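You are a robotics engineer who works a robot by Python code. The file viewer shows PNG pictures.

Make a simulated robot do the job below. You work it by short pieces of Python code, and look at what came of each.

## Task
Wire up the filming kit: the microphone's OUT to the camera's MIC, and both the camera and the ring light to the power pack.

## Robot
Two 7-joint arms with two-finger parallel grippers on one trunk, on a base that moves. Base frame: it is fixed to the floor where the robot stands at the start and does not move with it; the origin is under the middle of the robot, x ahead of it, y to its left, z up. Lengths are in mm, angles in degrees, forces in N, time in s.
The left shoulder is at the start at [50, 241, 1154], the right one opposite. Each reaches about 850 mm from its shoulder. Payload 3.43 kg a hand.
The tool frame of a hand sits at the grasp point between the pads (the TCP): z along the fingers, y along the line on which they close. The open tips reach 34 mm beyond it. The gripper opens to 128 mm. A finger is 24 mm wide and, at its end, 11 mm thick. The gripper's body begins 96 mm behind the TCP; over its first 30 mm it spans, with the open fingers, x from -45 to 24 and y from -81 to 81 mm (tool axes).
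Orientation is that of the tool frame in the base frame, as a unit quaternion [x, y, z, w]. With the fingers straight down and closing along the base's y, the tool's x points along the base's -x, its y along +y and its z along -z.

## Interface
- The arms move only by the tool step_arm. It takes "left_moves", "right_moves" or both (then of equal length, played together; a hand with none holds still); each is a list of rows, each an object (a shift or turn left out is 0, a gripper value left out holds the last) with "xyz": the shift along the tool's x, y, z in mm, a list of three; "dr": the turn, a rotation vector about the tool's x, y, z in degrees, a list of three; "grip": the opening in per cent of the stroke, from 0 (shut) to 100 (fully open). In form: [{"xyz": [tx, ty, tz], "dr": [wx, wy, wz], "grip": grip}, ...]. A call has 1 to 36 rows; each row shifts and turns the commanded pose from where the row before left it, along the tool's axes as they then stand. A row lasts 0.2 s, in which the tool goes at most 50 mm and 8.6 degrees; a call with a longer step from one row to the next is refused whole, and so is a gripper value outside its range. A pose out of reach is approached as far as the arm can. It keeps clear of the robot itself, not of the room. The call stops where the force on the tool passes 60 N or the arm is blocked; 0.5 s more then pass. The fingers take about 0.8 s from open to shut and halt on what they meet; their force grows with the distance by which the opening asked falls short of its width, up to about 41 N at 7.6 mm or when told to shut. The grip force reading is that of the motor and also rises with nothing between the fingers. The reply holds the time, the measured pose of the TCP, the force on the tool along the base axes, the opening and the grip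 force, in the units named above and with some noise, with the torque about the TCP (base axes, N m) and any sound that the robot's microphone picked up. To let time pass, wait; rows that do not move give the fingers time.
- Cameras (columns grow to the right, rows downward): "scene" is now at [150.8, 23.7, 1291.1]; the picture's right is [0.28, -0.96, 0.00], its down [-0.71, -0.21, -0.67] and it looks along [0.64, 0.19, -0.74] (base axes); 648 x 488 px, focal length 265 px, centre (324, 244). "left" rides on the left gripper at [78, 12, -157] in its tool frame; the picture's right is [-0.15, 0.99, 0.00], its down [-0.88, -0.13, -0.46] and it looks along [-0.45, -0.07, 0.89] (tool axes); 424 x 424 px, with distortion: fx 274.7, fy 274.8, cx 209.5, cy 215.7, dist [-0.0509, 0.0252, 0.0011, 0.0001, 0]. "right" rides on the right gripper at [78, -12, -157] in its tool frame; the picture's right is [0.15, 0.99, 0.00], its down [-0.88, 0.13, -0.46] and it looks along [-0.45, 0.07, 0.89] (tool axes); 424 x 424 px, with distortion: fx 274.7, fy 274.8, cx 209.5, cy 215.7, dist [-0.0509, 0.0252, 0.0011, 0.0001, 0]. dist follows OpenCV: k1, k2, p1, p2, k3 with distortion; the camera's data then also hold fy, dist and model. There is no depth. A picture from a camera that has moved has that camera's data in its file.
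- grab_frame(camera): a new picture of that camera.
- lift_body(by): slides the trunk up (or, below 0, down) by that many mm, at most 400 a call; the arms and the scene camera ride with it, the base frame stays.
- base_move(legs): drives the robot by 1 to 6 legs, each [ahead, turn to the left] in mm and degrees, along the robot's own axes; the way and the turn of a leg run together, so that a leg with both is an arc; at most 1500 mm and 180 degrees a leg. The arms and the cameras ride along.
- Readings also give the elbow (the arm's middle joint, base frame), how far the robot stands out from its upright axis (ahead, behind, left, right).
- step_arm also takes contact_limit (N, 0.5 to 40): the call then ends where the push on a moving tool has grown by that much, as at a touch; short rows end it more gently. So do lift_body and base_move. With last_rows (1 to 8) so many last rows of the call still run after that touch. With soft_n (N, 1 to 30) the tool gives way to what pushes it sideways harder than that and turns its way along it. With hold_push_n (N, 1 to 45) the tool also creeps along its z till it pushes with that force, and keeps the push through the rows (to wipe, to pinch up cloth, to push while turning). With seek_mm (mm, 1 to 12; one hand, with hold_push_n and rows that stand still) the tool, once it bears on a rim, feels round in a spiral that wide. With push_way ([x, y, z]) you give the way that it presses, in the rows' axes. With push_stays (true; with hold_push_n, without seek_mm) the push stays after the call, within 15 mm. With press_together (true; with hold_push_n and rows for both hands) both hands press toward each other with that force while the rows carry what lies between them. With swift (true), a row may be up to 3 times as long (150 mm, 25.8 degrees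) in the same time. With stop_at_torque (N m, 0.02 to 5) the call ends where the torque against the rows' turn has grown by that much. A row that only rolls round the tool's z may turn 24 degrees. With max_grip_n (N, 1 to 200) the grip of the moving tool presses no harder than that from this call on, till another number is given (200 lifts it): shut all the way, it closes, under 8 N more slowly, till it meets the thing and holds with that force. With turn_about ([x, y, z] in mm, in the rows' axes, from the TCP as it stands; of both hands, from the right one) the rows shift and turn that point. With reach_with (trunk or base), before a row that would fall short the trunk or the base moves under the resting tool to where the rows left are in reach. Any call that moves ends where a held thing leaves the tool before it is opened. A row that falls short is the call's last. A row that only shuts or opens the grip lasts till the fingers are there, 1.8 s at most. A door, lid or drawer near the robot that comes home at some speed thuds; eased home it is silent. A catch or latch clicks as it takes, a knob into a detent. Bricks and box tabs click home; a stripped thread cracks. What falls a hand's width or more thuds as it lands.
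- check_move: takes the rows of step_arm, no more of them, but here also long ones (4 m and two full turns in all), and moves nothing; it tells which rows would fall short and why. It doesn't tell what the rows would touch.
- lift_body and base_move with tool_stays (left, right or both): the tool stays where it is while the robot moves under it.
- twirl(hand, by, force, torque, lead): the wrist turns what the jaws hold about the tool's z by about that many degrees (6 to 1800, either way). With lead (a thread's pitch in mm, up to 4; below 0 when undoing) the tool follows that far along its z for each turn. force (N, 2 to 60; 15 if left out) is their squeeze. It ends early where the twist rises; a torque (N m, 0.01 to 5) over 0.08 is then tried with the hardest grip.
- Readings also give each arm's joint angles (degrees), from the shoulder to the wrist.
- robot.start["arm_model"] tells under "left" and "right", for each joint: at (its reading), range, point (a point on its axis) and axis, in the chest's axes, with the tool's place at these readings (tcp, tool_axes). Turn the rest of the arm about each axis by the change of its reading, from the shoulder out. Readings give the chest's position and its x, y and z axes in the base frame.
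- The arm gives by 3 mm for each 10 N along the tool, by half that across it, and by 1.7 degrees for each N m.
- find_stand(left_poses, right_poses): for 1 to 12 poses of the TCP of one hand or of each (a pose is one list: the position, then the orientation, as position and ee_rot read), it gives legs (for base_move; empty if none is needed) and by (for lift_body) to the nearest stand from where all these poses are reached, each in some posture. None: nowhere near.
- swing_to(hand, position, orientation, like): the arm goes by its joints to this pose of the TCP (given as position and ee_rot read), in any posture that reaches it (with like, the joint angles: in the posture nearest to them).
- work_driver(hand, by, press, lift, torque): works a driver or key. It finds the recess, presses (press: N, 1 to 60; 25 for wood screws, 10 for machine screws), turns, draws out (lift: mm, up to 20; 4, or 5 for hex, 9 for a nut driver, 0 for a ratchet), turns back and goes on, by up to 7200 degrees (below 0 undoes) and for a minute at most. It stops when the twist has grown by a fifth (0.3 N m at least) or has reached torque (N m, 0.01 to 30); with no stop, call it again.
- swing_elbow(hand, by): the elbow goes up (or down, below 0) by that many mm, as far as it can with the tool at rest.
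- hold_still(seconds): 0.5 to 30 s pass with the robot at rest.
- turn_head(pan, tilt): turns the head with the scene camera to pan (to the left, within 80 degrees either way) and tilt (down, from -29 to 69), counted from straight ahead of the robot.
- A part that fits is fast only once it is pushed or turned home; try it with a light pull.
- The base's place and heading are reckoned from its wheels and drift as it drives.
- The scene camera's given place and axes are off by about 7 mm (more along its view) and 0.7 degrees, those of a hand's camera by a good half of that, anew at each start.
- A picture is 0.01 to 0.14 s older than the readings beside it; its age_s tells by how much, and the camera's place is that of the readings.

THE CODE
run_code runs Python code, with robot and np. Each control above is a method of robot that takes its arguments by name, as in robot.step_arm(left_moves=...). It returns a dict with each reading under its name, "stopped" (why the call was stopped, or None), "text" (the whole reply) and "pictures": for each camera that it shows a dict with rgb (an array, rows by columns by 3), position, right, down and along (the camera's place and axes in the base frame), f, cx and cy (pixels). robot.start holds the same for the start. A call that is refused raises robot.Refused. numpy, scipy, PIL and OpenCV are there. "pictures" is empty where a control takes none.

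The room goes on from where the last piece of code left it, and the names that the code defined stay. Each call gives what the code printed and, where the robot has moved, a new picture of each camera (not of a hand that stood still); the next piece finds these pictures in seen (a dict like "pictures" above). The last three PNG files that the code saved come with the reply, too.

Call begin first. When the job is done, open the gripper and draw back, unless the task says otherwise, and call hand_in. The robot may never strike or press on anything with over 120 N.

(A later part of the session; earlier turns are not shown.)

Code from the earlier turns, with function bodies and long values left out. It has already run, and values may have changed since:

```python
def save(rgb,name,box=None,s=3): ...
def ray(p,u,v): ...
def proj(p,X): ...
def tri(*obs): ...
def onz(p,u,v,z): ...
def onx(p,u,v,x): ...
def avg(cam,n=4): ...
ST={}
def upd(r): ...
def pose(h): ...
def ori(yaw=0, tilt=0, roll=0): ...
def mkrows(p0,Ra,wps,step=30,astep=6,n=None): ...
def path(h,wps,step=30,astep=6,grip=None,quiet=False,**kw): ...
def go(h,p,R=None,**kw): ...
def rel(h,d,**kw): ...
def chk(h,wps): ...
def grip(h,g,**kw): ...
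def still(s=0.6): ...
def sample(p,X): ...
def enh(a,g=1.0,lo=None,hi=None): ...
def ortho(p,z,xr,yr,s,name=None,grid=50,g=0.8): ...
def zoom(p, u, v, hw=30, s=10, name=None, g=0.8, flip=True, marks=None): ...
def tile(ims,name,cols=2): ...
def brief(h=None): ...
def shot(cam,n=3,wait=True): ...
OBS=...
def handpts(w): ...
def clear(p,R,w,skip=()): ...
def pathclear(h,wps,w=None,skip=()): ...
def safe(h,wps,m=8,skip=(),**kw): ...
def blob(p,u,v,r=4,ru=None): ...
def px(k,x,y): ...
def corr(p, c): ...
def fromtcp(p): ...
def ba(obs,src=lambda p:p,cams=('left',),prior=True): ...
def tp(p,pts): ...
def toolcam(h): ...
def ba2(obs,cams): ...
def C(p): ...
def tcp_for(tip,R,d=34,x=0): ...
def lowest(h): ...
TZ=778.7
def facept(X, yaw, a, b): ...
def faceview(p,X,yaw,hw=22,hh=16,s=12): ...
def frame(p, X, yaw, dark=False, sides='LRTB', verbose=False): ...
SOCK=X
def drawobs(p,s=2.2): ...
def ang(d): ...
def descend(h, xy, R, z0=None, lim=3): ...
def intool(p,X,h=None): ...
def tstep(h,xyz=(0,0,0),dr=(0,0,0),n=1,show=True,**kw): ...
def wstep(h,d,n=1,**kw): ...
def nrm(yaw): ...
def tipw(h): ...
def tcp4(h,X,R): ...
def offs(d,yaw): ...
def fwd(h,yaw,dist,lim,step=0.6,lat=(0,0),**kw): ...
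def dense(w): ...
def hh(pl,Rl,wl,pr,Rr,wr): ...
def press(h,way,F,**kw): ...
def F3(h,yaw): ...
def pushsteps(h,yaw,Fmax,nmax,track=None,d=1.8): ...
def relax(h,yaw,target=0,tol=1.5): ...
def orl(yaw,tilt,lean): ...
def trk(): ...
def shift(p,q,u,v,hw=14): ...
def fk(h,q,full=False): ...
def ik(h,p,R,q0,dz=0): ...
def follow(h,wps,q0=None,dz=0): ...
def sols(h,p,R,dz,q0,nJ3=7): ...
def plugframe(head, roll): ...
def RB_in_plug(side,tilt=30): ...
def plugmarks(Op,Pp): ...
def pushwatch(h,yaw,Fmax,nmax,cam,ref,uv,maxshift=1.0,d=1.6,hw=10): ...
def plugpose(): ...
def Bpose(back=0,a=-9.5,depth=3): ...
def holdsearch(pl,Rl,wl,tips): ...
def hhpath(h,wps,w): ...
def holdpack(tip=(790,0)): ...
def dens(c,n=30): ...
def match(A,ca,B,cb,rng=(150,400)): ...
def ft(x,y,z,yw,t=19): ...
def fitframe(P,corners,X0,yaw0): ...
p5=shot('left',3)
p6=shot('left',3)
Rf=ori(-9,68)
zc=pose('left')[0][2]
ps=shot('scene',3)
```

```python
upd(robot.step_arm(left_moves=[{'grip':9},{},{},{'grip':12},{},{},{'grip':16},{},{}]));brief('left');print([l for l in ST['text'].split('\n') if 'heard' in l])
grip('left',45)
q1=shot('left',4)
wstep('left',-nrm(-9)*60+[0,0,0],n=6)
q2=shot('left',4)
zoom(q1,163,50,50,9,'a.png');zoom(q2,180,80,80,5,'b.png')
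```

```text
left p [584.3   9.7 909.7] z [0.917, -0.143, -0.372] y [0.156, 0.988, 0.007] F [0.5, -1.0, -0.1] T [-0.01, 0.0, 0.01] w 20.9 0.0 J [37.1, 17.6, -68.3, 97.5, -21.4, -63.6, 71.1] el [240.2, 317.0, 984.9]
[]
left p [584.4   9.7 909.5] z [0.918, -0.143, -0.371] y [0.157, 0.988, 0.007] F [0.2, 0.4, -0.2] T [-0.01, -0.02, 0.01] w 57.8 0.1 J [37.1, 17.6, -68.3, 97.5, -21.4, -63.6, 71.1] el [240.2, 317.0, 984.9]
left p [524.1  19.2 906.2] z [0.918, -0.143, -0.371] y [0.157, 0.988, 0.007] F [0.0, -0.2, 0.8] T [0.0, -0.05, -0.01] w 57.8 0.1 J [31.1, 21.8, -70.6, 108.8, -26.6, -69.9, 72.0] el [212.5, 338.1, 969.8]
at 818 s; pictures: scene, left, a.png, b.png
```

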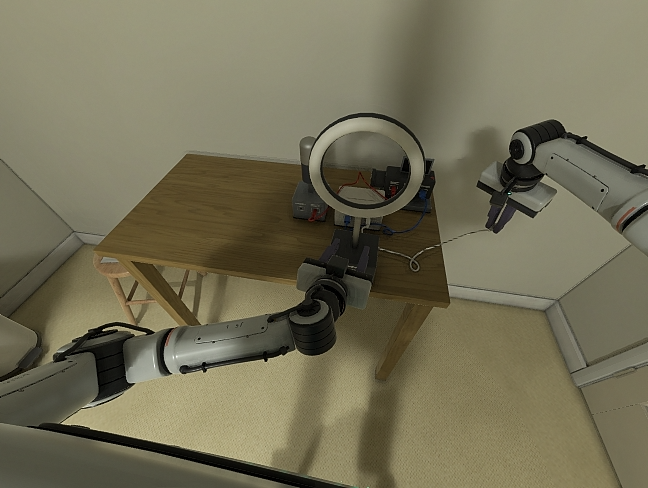

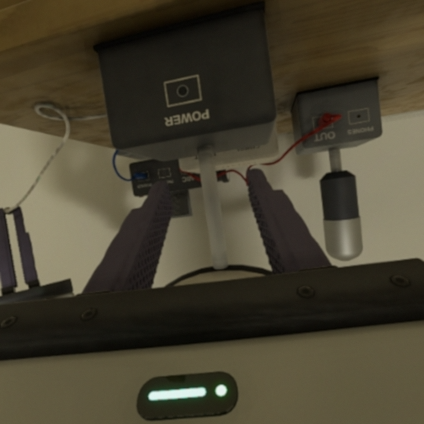

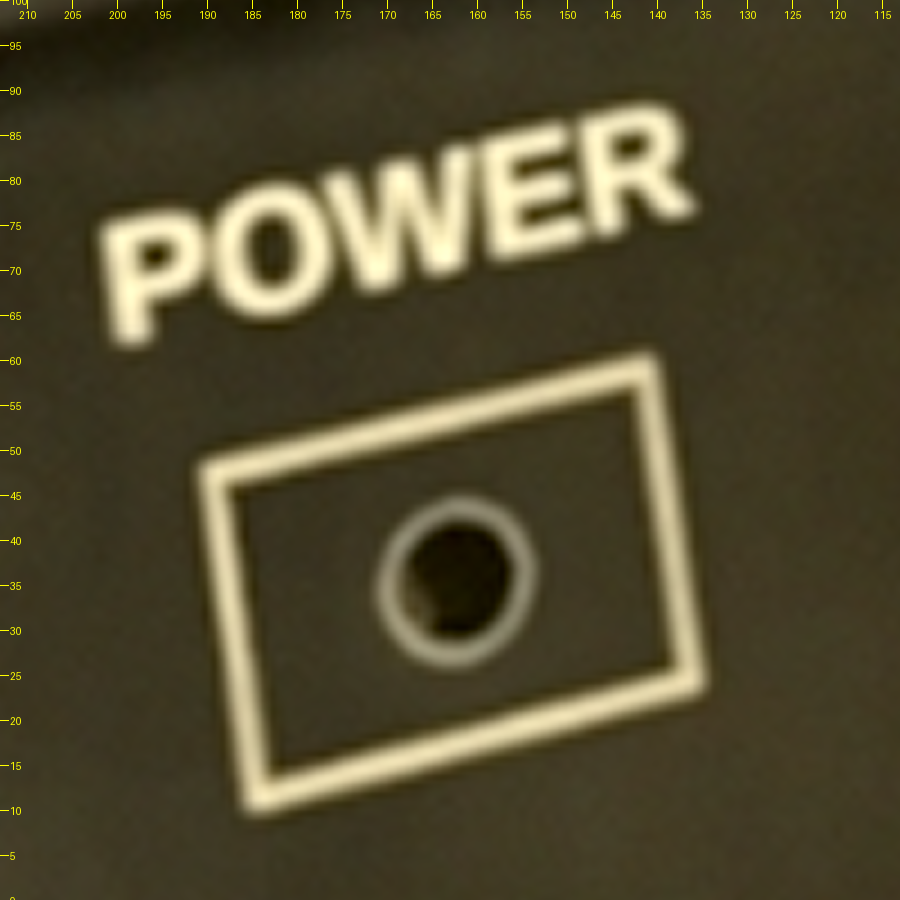

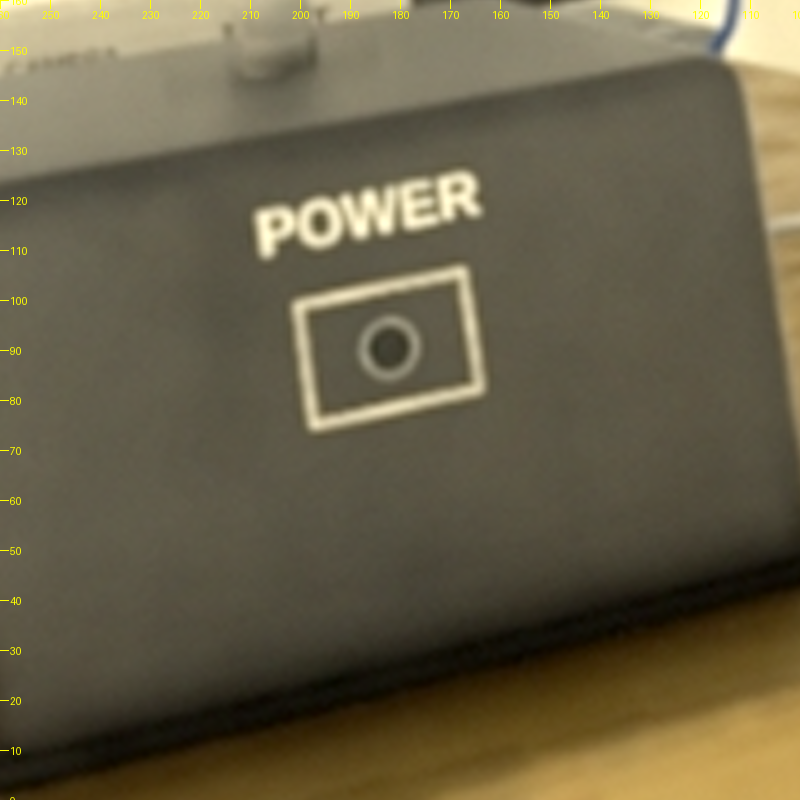

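```python
Q1,Q2=C(q1),C(q2)
print(fitframe(Q1,np.array([(189.6,47.5),(141.2,59.2),(136,24.2),(184.7,11)]),[536,11,823],-2))
print(fitframe(Q2,np.array([(201,99.7),(167,106.2),(163.5,81.7),(197.5,74.3)]),[536,11,823],-2))
OBS['ringbase']=((533,-54,700),(658,72,856));OBS['ring']=((572,-115,955),(618,131,1200));OBS['stem']=((585,-2,850),(605,18,960))
wps=[([480,60,930],ori(-20,60)),([470,150,900],ori(-55,45))]
safe('left',wps,step=20,grip=70)
q3=shot('left',4);uv=proj(C(q3),[536,11,824])[0];print(uv);zoom(q3,*uv,70,6,'a.png',marks=[uv])
```

```text
(array([537.5,  10.4, 825.2,  -2.3]), np.float64(0.11765221369344658))
(array([531.8,  12.8, 827.7,  -3. ]), np.float64(0.39904824915144843))
left p [470.  148.2 896.9] z [0.409, -0.578, -0.706] y [0.816, 0.578, -0.0] F [-0.2, 0.7, 0.6] T [0.02, 0.0, 0.01] w 89.9 0.0 J [60.0, 63.6, -84.9, 115.5, 68.8, -31.2, -0.7] el [187.4, 508.7, 1145.2]
[194.8 196.1]
at 821 s; pictures: scene, left, a.png
```

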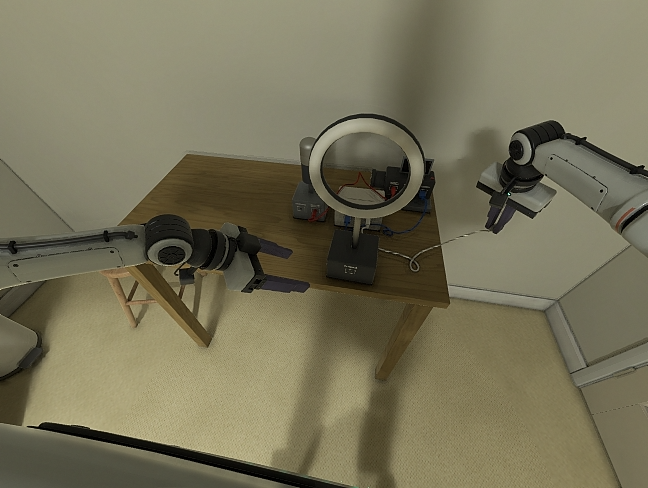

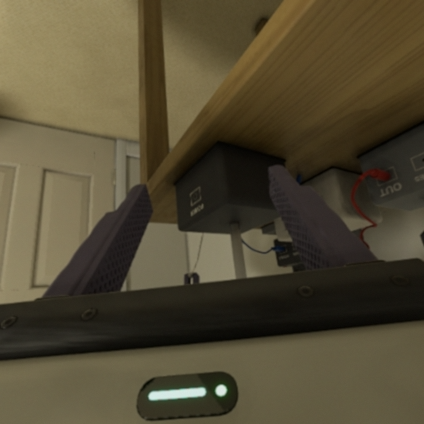

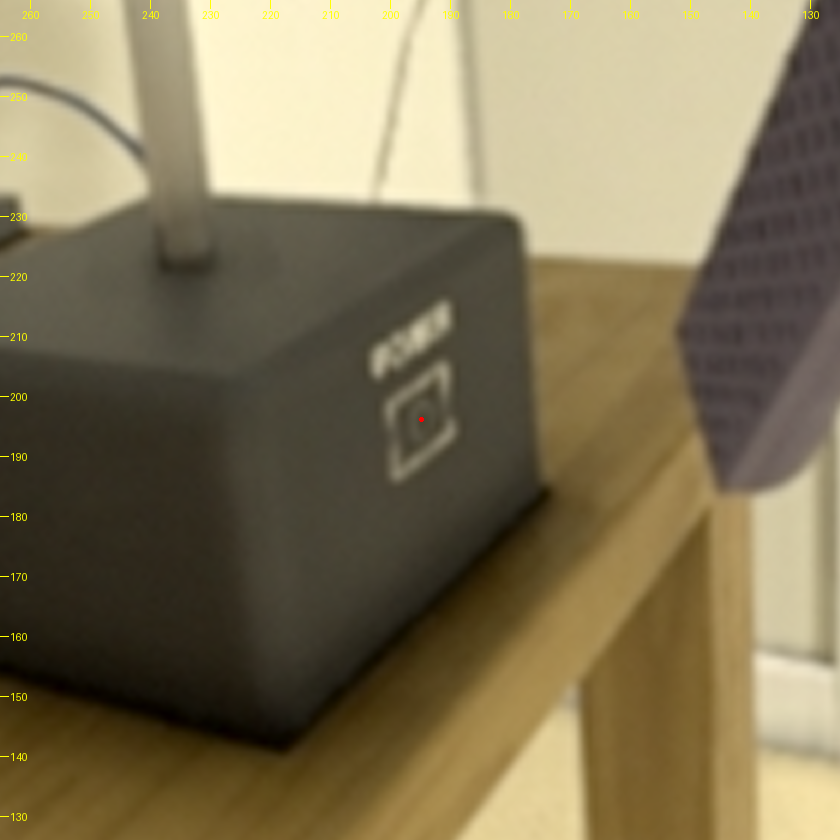

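```python
Q3=C(q3)
S,e=tri((Q1,162.3,35.6),(Q2,182.2,90.5),(Q3,195,196));print(S,e)
a=onz(Q3,217.5,141,TZ+0.5);b=onz(Q3,173.5,184,TZ+0.5);print(a,b,np.degrees(np.arctan2(*(a-b)[:2]*[-1,1])))
YR=-2.5
def tw(tip,yw): R=ori(yw,19);return (tcp4('right',tip,R),R)
wps=[tw([620,-310,860],-20),tw([520,-220,840],5),tw([485,-100,835],10),tw(S-nrm(YR)*35+[0,0,2],YR)]
print(hhpath('right',wps,11),pathclear('right',wps))
safe('right',wps[:2],step=10,astep=3,contact_limit=4)
ps=shot('scene',3);zoom(ps,390,270,70,6,'c.png',flip=False)
```

```text
[536.5  11.2 825.2] [0.8 0.8 1.2]
[540.   68.9 779.2] [536.  -50.9 779.2] -1.9071393320903993
22.94058779527551 {'ringbase': 42.3, 'table': 53.7, 'ring': 58.3}
right p [ 485.5 -222.6  868.2] z [0.327, 0.028, -0.945] y [-0.087, 0.996, -0.0] F [0.1, 0.1, 0.0] T [0.02, 0.02, -0.01] w 10.2 40.7 J [65.5, 51.5, -83.7, 110.2, 55.0, -72.3, 57.2] el [237.8, -475.3, 1134.9]
at 831 s; pictures: scene, right, c.png
```

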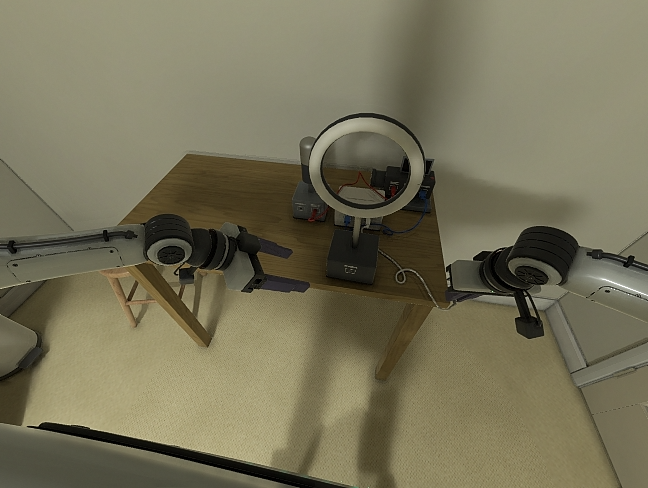

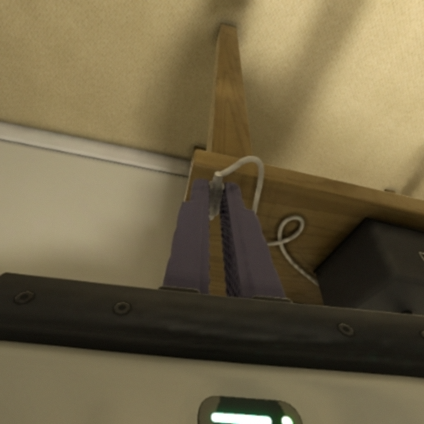

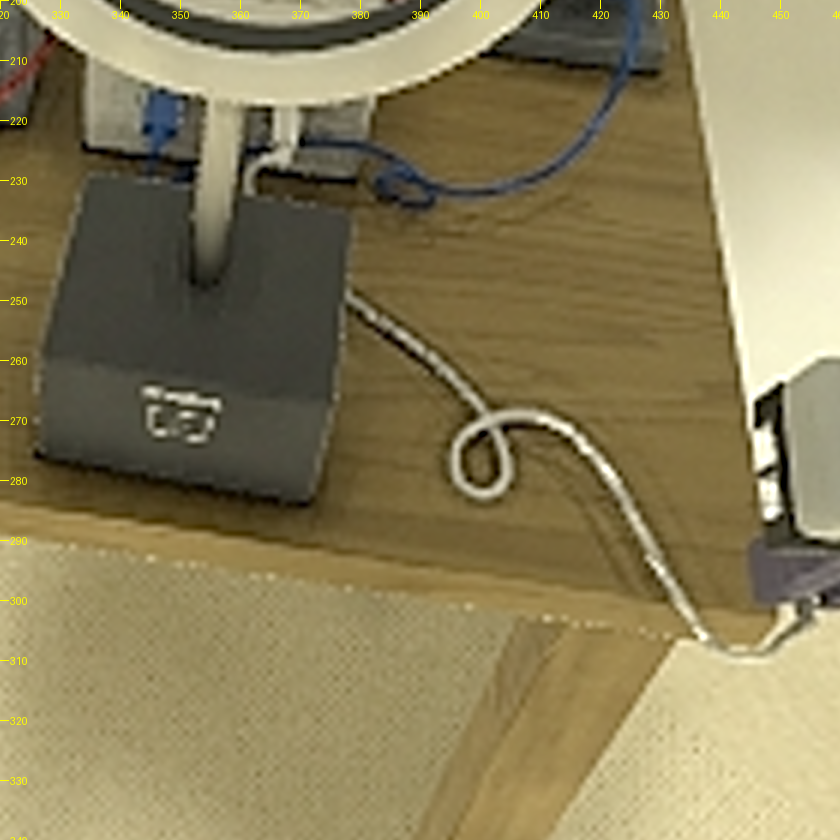

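```python
safe('left',[([465,195,890],ori(-62,45))],step=15)
wps=[tw([480,-140,850],10),tw([470,-60,850],5),tw(S-nrm(YR)*45+[0,0,12],YR)]
print(hhpath('right',wps+[tw(S+nrm(YR)*10,YR)],11))
safe('right',wps,step=8,astep=3,contact_limit=4)
ps=shot('scene',3);zoom(ps,370,280,70,6,'c.png',flip=False)
pl=shot('left',3);uv=proj(C(pl),S)[0];zoom(pl,uv[0]-20,uv[1],80,5,'a.png',marks=proj(C(pl),[S,tipw('right')]))
pr=shot('right',3);zoom(pr,214,195,100,4,'b.png',marks=proj(C(pr),[S,tipw('right')]))
```

```text
left p [465.2 196.6 890.5] z [0.328, -0.629, -0.705] y [0.886, 0.465, -0.003] F [0.5, -0.1, 0.5] T [0.0, -0.01, -0.04] w 89.9 0.0 J [60.2, 69.0, -85.4, 108.8, 99.3, -31.3, -38.0] el [165.3, 521.3, 1156.1]
73.74385200901274
right p [457.2  12.7 866.5] z [0.325, -0.013, -0.946] y [0.042, 0.999, 0.001] F [0.3, 0.8, -0.7] T [-0.03, -0.04, 0.03] w 10.2 40.7 J [65.8, 10.7, -86.6, 95.8, 47.3, -89.9, 86.2] el [329.1, -281.3, 1093.7]
at 844 s; pictures: scene, right, left, c.png, a.png, b.png
```

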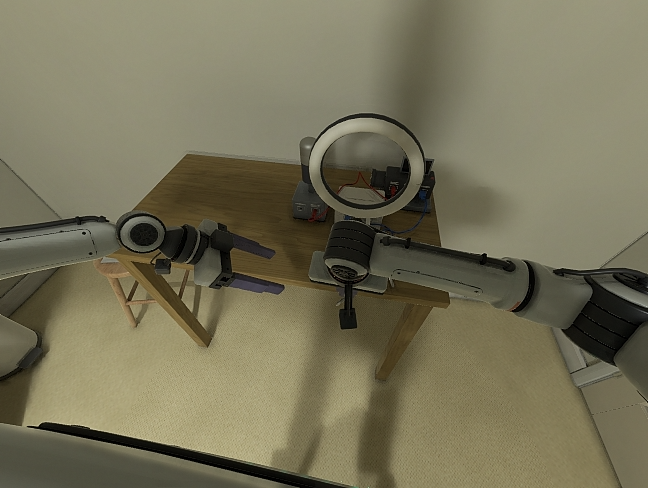

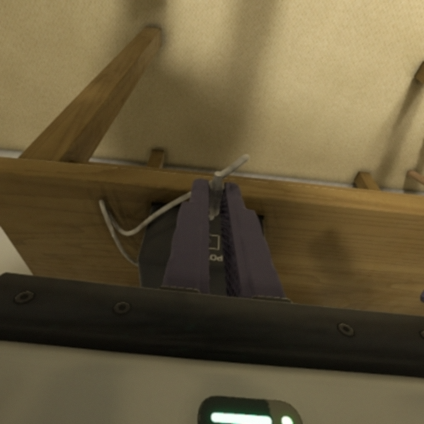

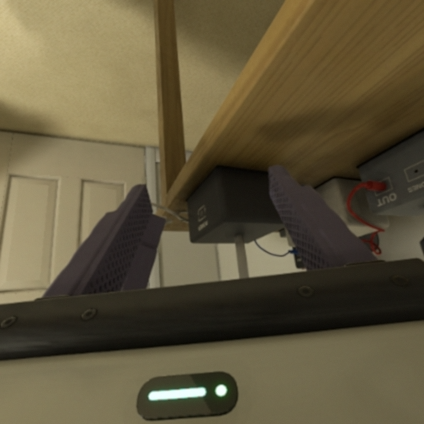

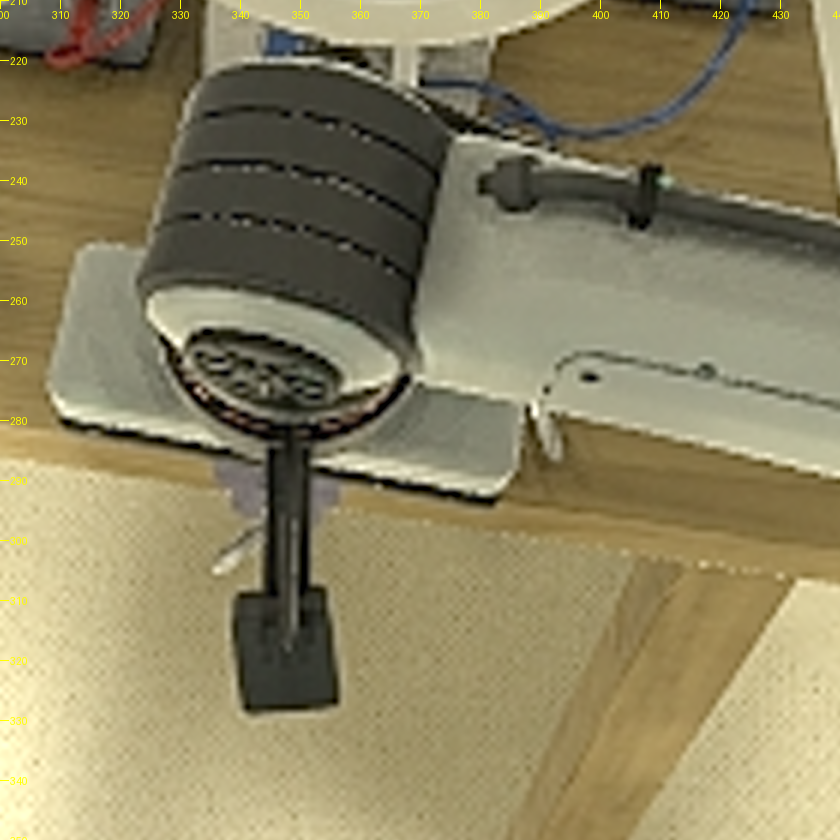

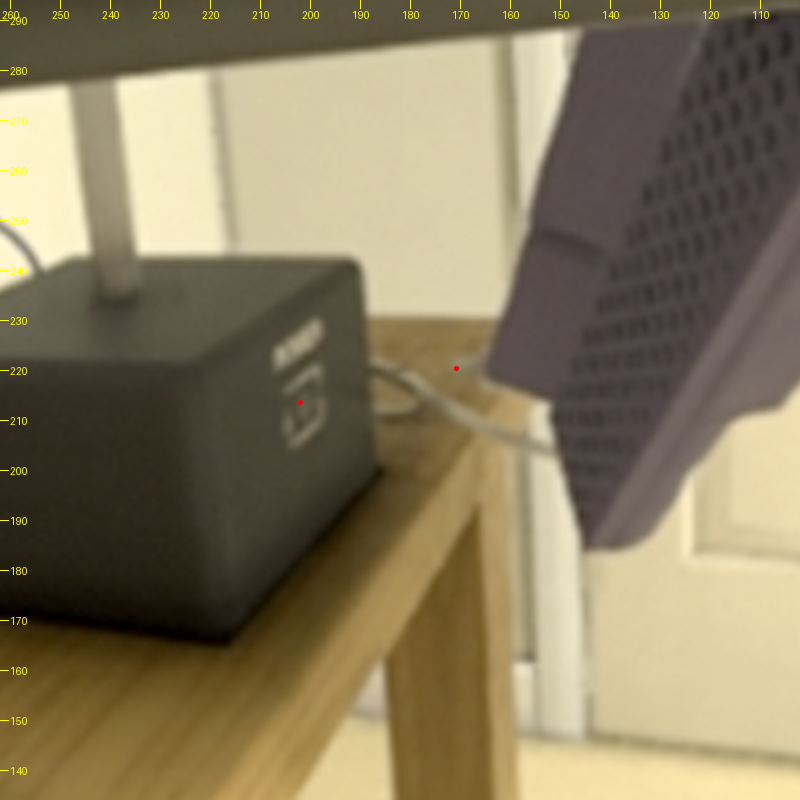

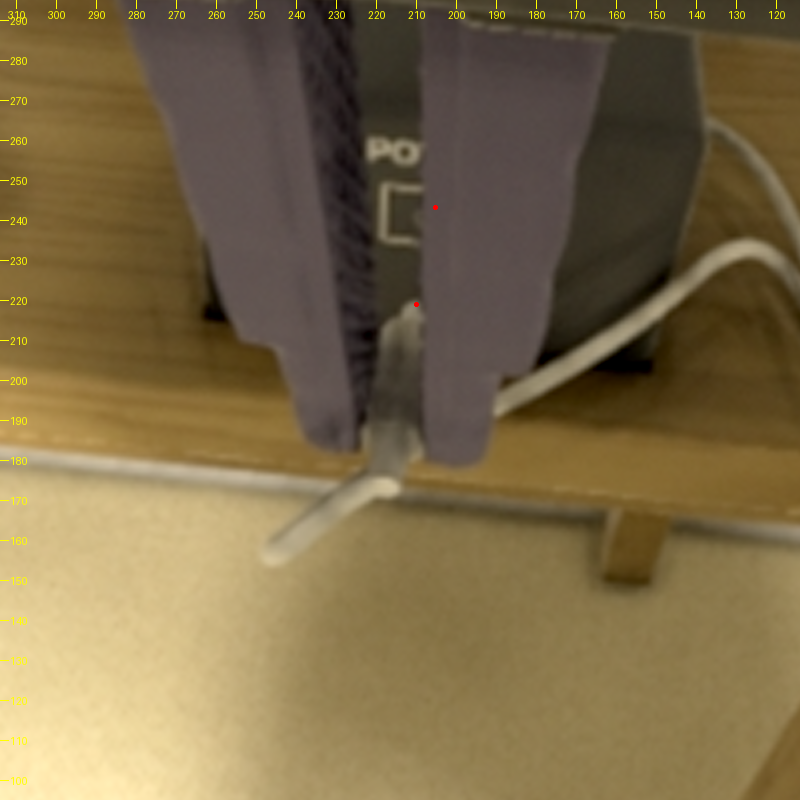

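```python
go('right',*tw(S-nrm(YR)*13+[0,0.7,0],YR),step=3,contact_limit=4)
def both(name='a.png',hw=22,s=20):
    global pl,pr
    pl=shot('left',4);pr=shot('right',4);T=tipw('right');print('tip',T,'off',offs(T-S,YR))
    uv=proj(C(pl),S)[0];zoom(pl,uv[0]-6,uv[1],hw,s,'a.png',marks=proj(C(pl),[S,T]));print('L',proj(C(pl),[S,T]).round(1).tolist())
    zoom(pr,212,218,hw,s,'b.png',marks=proj(C(pr),[S,T]));print('R',proj(C(pr),[S,T]).round(1).tolist())
both()
```

```text
right p [490.8  12.5 855. ] z [0.325, -0.013, -0.946] y [0.042, 0.999, 0.001] F [0.7, 0.0, 0.1] T [0.0, 0.02, -0.03] w 10.2 41.1 J [65.7, 9.2, -86.1, 87.7, 47.3, -85.7, 80.8] el [332.8, -271.7, 1090.0]
tip [525.   12.4 825.5] off [-11.6   0.7   0.4]
L [[201.9, 213.6], [194.4, 213.3]]
R [[207.3, 228.1], [210.0, 219.0]]
at 848 s; pictures: scene, right, a.png, b.png
```

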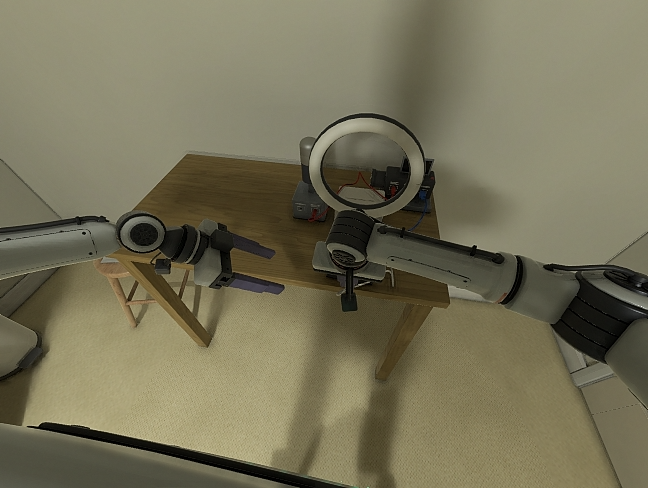

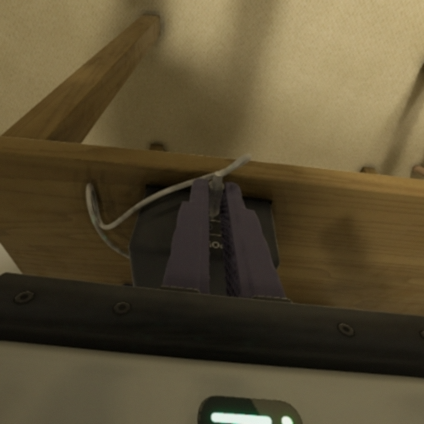

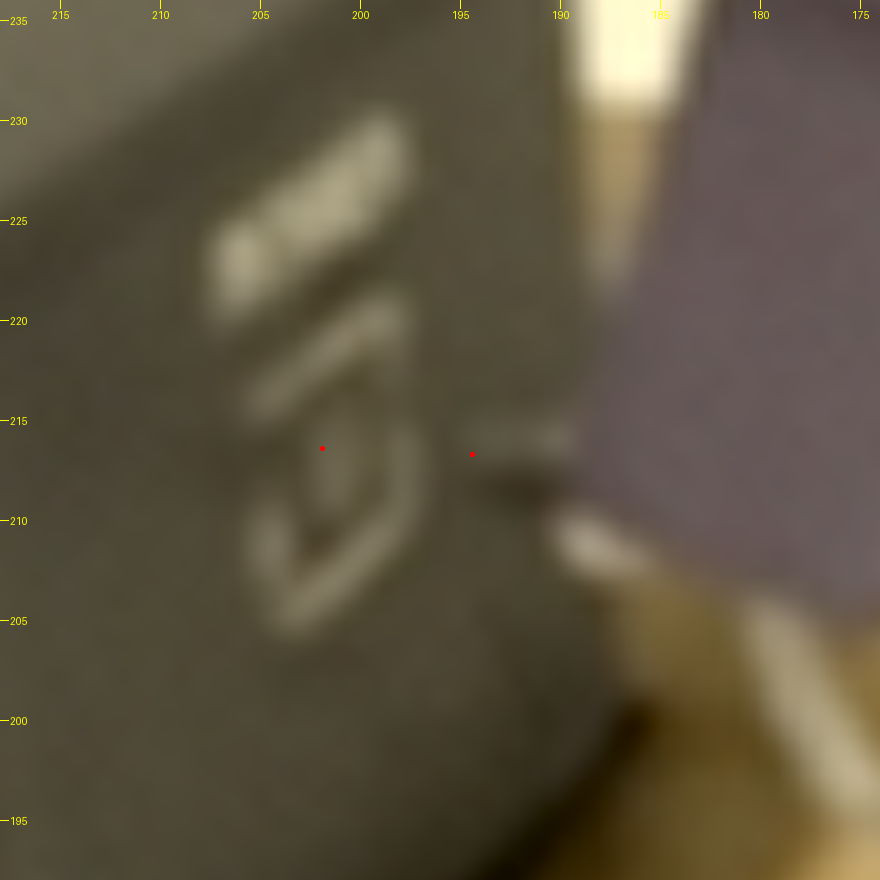

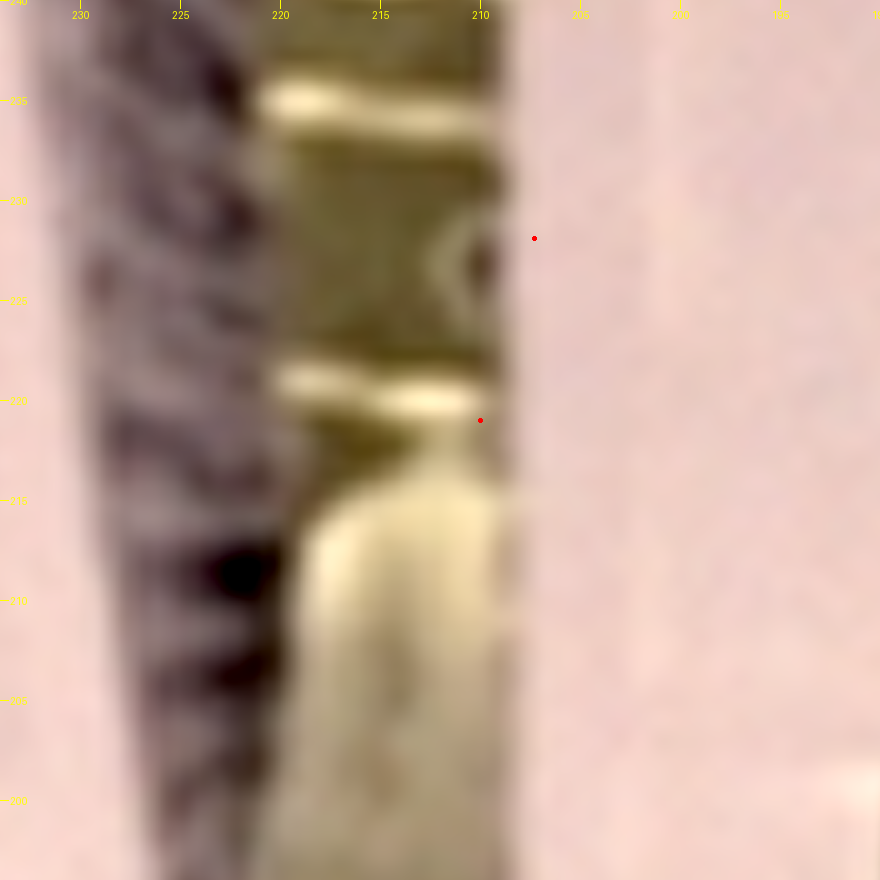

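```python
S=S+[-0.4,0,-0.8];SOCK['ring']=S
fwd('right',YR,7,4,lat=(-0.7,-1.1))
both()
```

```text
tip [531.3  13.  822.8] F(n,l,u) [ 0.5  0.  -0.6] T [0.01, 0.04, 0.01] w 10.2 []
tip [531.3  12.9 822.8] off [-4.9  1.5 -1.5]
L [[201.5, 213.0], [198.6, 211.5]]
R [[207.3, 224.2], [210.0, 219.0]]
at 853 s; pictures: scene, right, a.png, b.png
```

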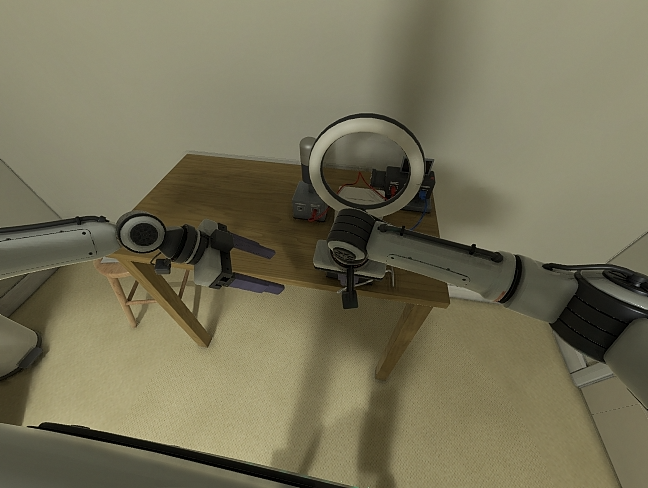

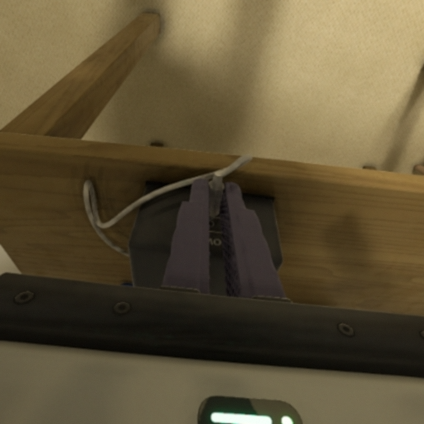

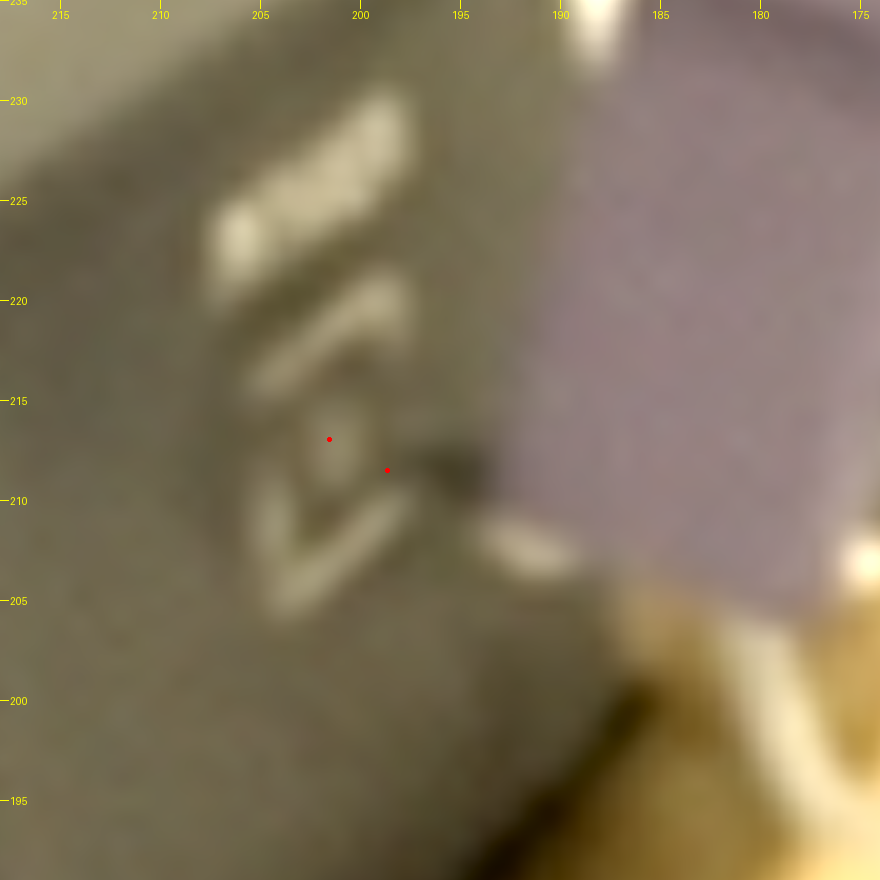

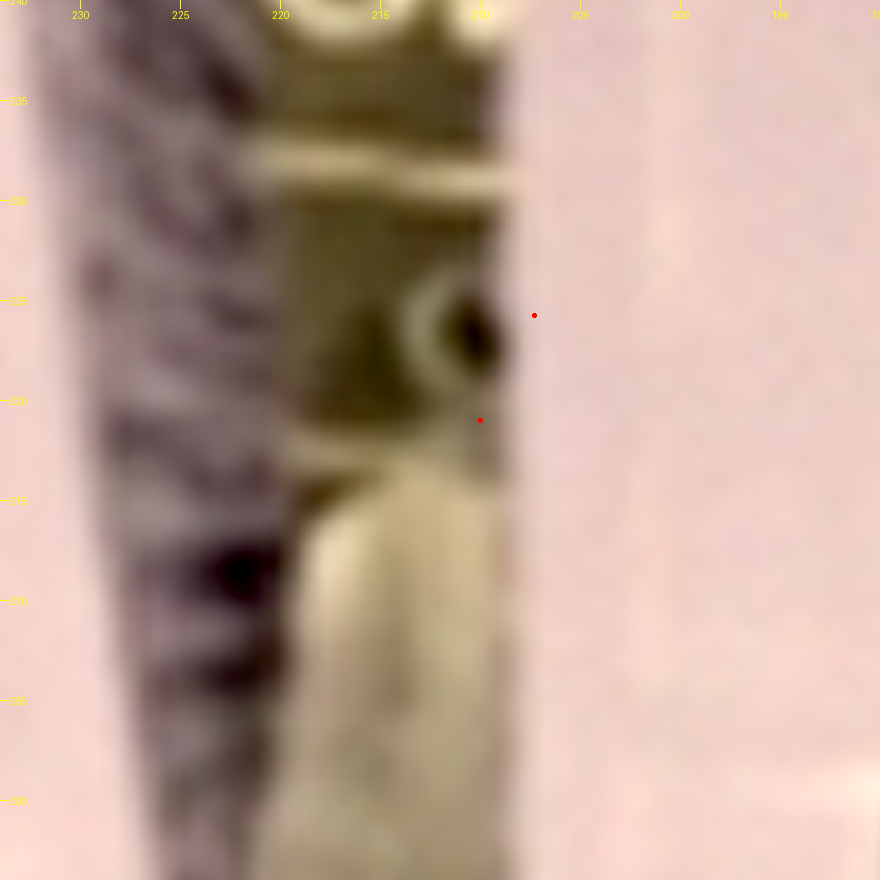

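```python
fwd('right',YR,1.5,None,lat=(-0.7,0.3))
ref=shot('left',3)
fwd('right',YR,12,5)
both()
print(shift(ref,pl,218,167,hw=10))
```

```text
tip [530.9  10.5 824.6] F(n,l,u) [ 0.5 -0.2 -1.1] T [-0.01, -0.02, 0.02] w 10.2 []
tip [536.5  11.  825.9] F(n,l,u) [0.6 1.7 1.9] T [0.06, -0.04, 0.04] w 10.2 ["stopped in row 13 (right hand): the force on the tool changed by as much as was asked; the commanded pose now lies on the row's line, as far along as the tool got"]
tip [536.5  10.9 825.9] off [ 0.4 -0.2  1.6]
L [[201.5, 213.0], [201.9, 214.1]]
R [[210.4, 217.2], [210.0, 219.0]]
[-0.2  0.2]
at 859 s; pictures: scene, right, a.png, b.png
```

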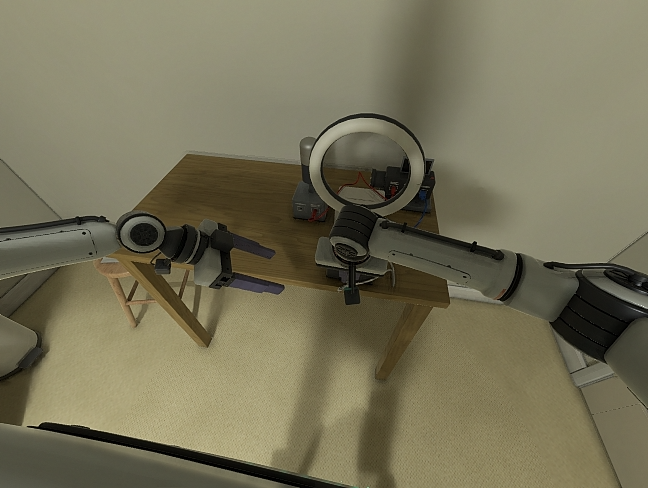

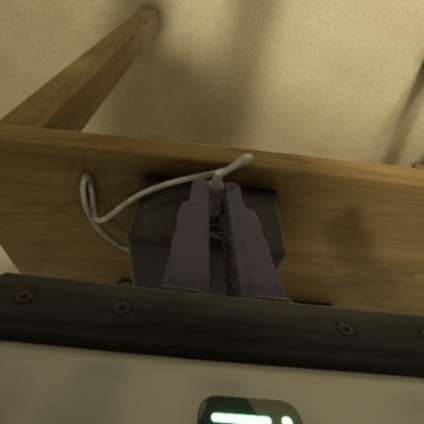

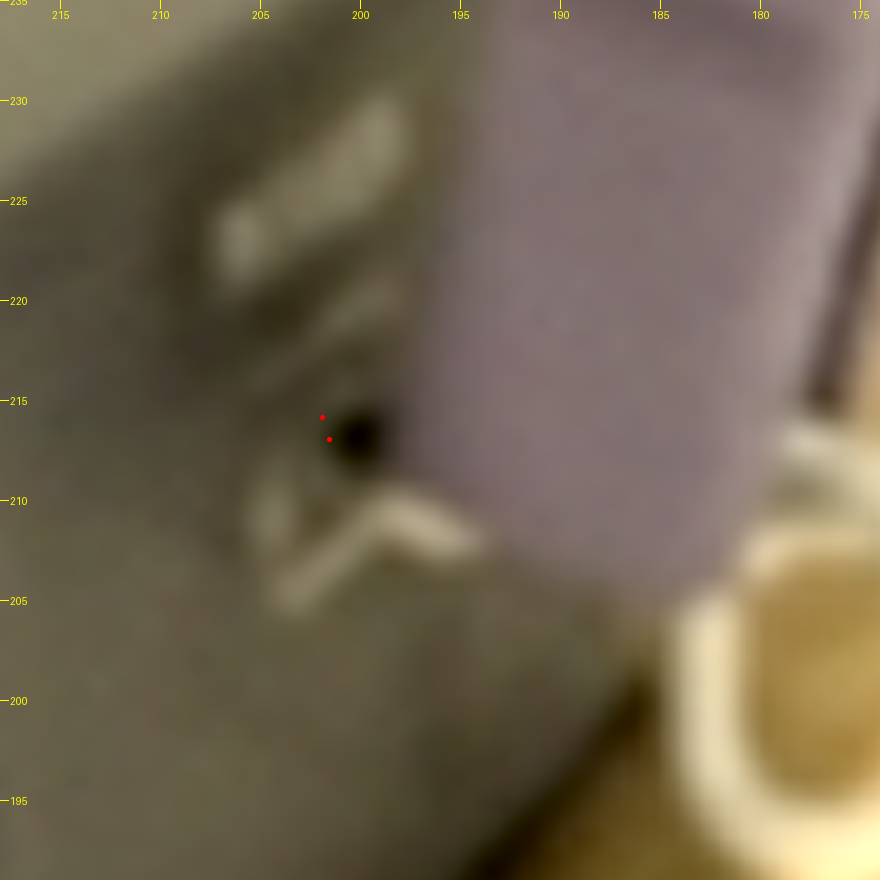

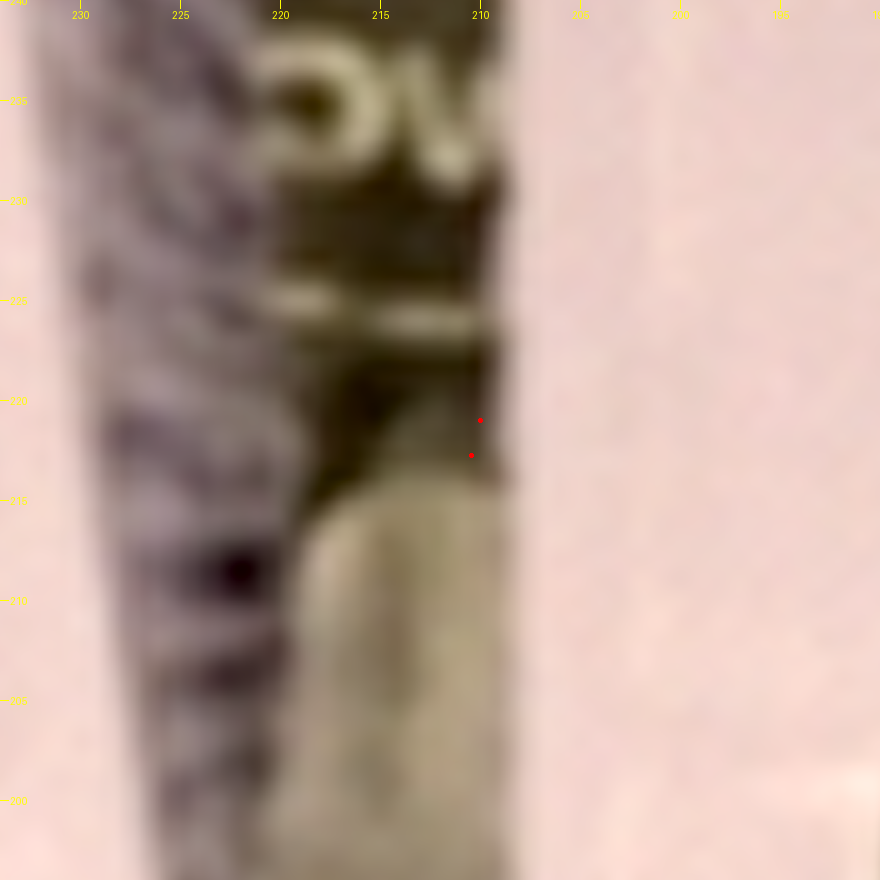

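```python
ref=shot('left',3)
n=pushwatch('right',YR,15,10,'left',ref,(218,167),maxshift=1.2)
print(n)
both()
```

```text
tip [536.6  10.9 825.9] F(n,l,u) [-2.2  1.7  2.4] T [0.05, -0.05, 0.06] w 10.2 []
   shift [0. 0.]
tip [536.6  10.9 825.9] F(n,l,u) [-3.2  2.2  2.2] T [0.04, 0.06, 0.04] w 10.2 []
   shift [0. 0.]
tip [538.4  11.5 823.2] F(n,l,u) [-5.7  0.1  1.9] T [0.01, 0.13, -0.02] w 10.2 []
   shift [ 0.2 -0.2]
tip [539.   10.8 824.6] F(n,l,u) [-7.8  0.1  2.3] T [-0.01, 0.19, 0.0] w 10.2 []
   shift [ 0.2 -0.2]
tip [539.4  10.7 824.7] F(n,l,u) [-8.7 -0.1  1.3] T [-0.03, 0.18, -0.02] w 10.2 []
   shift [ 0.2 -0.2]
tip [539.   11.9 824.9] F(n,l,u) [-11.2  -0.4   3.6] T [0.02, 0.26, 0.03] w 10.2 []
   shift [ 0.4 -0.4]
tip [543.4  11.3 824.9] F(n,l,u) [-8.3  1.   1.8] T [0.06, 0.24, 0.01] w 10.2 []
   shift [ 0.2 -0.2]
tip [542.7  13.  824.9] F(n,l,u) [-8.8 -0.2  2. ] T [-0.01, 0.21, -0.01] w 10.2 ['heard: snap']
   shift [ 0.2 -0.2]
tip [542.8  13.  824.8] F(n,l,u) [-12.   -0.9   1.9] T [-0.03, 0.33, -0.02] w 10.2 []
   shift [ 0.4 -0.4]
2
tip [542.8  13.  824.8] off [6.6 2.1 0.5]
L [[202.7, 212.7], [207.6, 212.7]]
R [[208.6, 212.3], [210.0, 219.0]]
at 872 s; pictures: scene, right, a.png, b.png
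```

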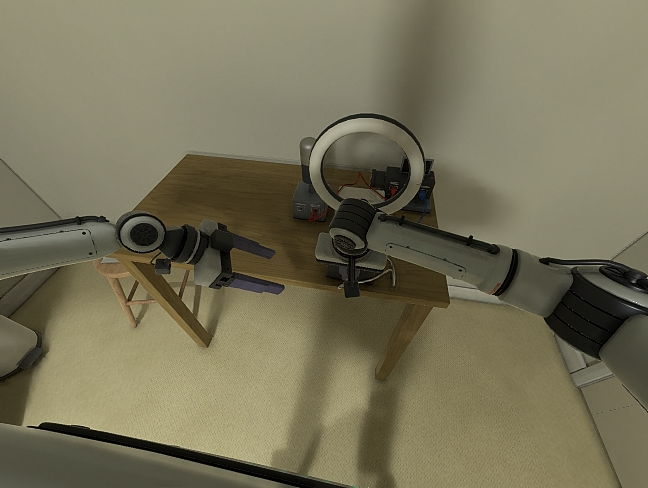

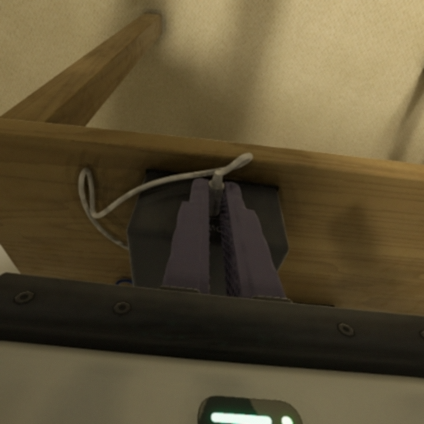

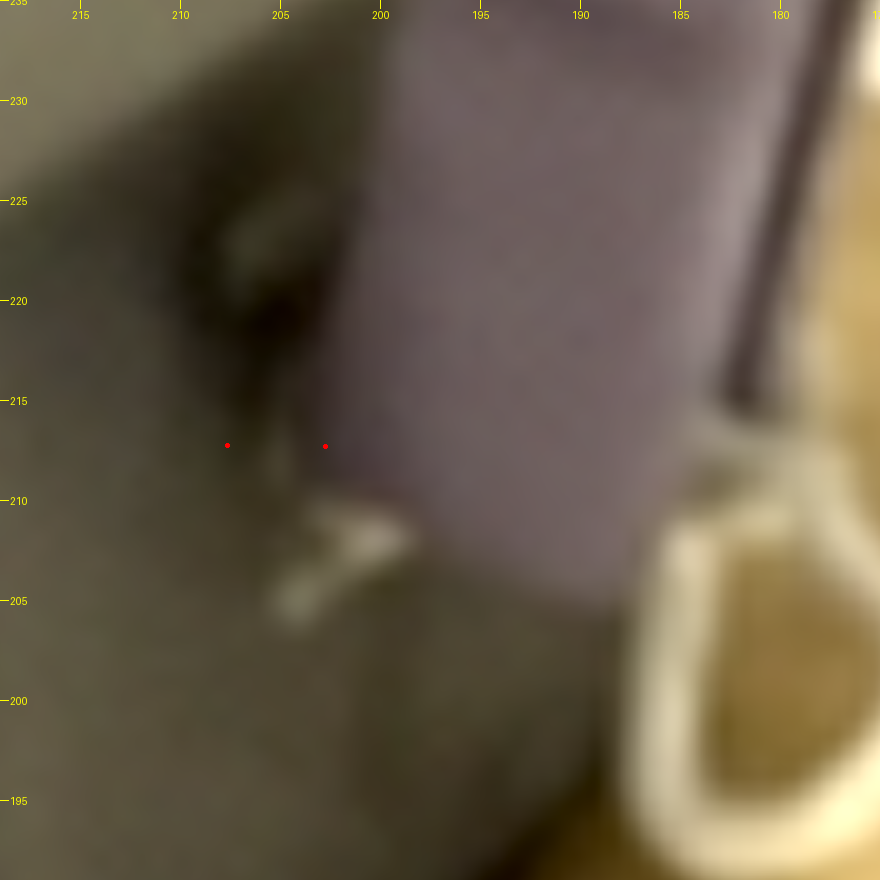

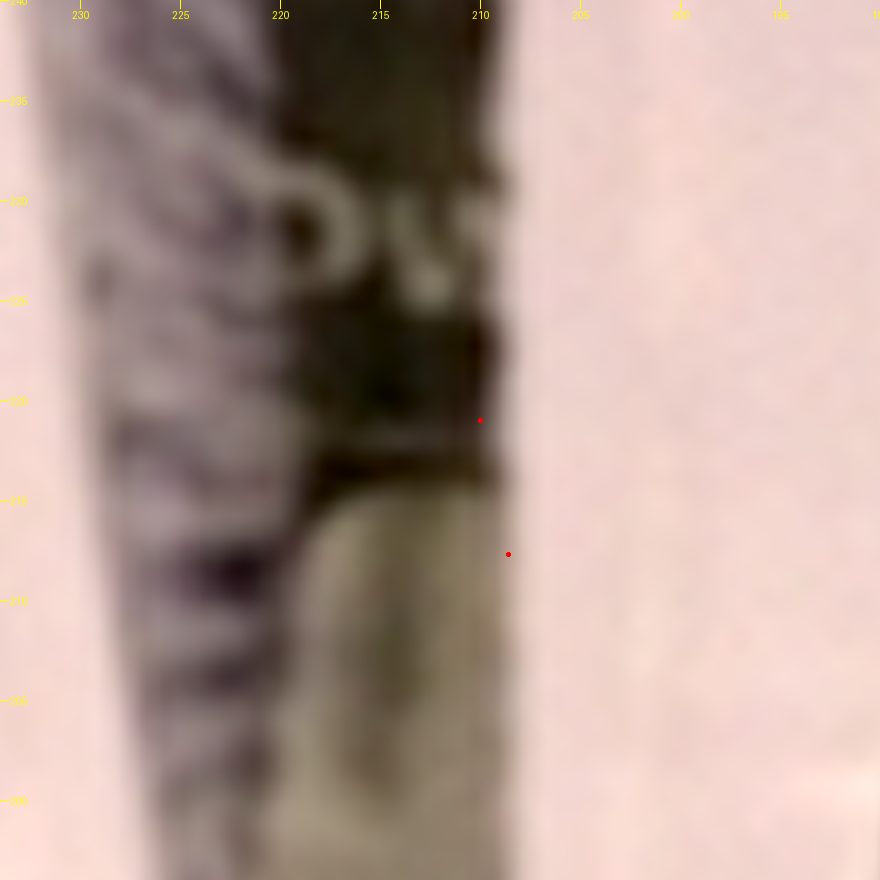

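```python
r0=shot('right',3)
fwd('right',YR,1.2,None)
r1=shot('right',3);print(shift(r0,r1,215,228,hw=5),shift(ref,shot('left',2),218,167,hw=10))
relax('right',YR,0)
grip('right',22)
still(0.5)
pr=shot('right',3);zoom(pr,214,195,45,10,'b.png')
wstep('right',[-12,0,40],n=6,contact_limit=4)
wstep('right',[-40,-10,30],n=4)
pl=shot('left',4);pr=shot('right',4)
uv=proj(C(pl),S)[0];zoom(pl,uv[0]-15,uv[1],40,11,'a.png')
uv=proj(C(pr),S)[0];zoom(pr,uv[0],uv[1]-20,90,5,'c.png')
```

```text
tip [542.9  12.9 824.9] F(n,l,u) [-13.7  -0.4   1.7] T [-0.02, 0.41, 0.02] w 10.2 []
[0. 0.] [ 0.4 -0.4]
tip [542.9  12.9 825. ] F(n,l,u) [-6.5 -0.1 -0.6] T [0.01, 0.24, 0.03] w 10.2 []
tip [543.   13.  825.3] F(n,l,u) [-3.2  1.6 -5. ] T [0.06, 0.2, 0.02] w 10.2 []
tip [543.   12.9 825.4] F(n,l,u) [ 0.3  0.8 -4. ] T [0.04, 0.11, 0.03] w 10.2 []
tip [542.9  12.9 825.5] F(n,l,u) [-1.2  0.3 -0.7] T [-0.01, 0.06, 0.04] w 10.2 []
right p [509.1  13.5 855.4] z [0.325, -0.015, -0.946] y [0.043, 0.999, -0.001] F [-0.3, 0.1, -0.2] T [-0.01, 0.03, -0.01] w 27.8 0.1 J [66.0, 8.1, -84.9, 83.1, 47.7, -84.4, 77.4] el [334.4, -268.2, 1096.4]
right p [498.1  11.8 896.7] z [0.325, -0.017, -0.945] y [0.043, 0.999, -0.003] F [-0.1, -0.3, -0.7] T [0.01, 0.02, -0.05] w 27.8 0.0 J [68.5, 9.1, -82.2, 89.0, 50.0, -90.2, 79.2] el [336.5, -272.3, 1108.3]
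right p [458.8   1.6 925.6] z [0.327, -0.011, -0.945] y [0.04, 0.999, 0.003] F [0.0, 0.2, 0.6] T [0.03, 0.01, 0.0] w 27.8 0.0 J [69.7, 12.5, -81.3, 100.9, 52.0, -96.4, 85.3] el [336.3, -289.9, 1114.7]
at 886 s; pictures: scene, right, b.png, a.png, c.png
```

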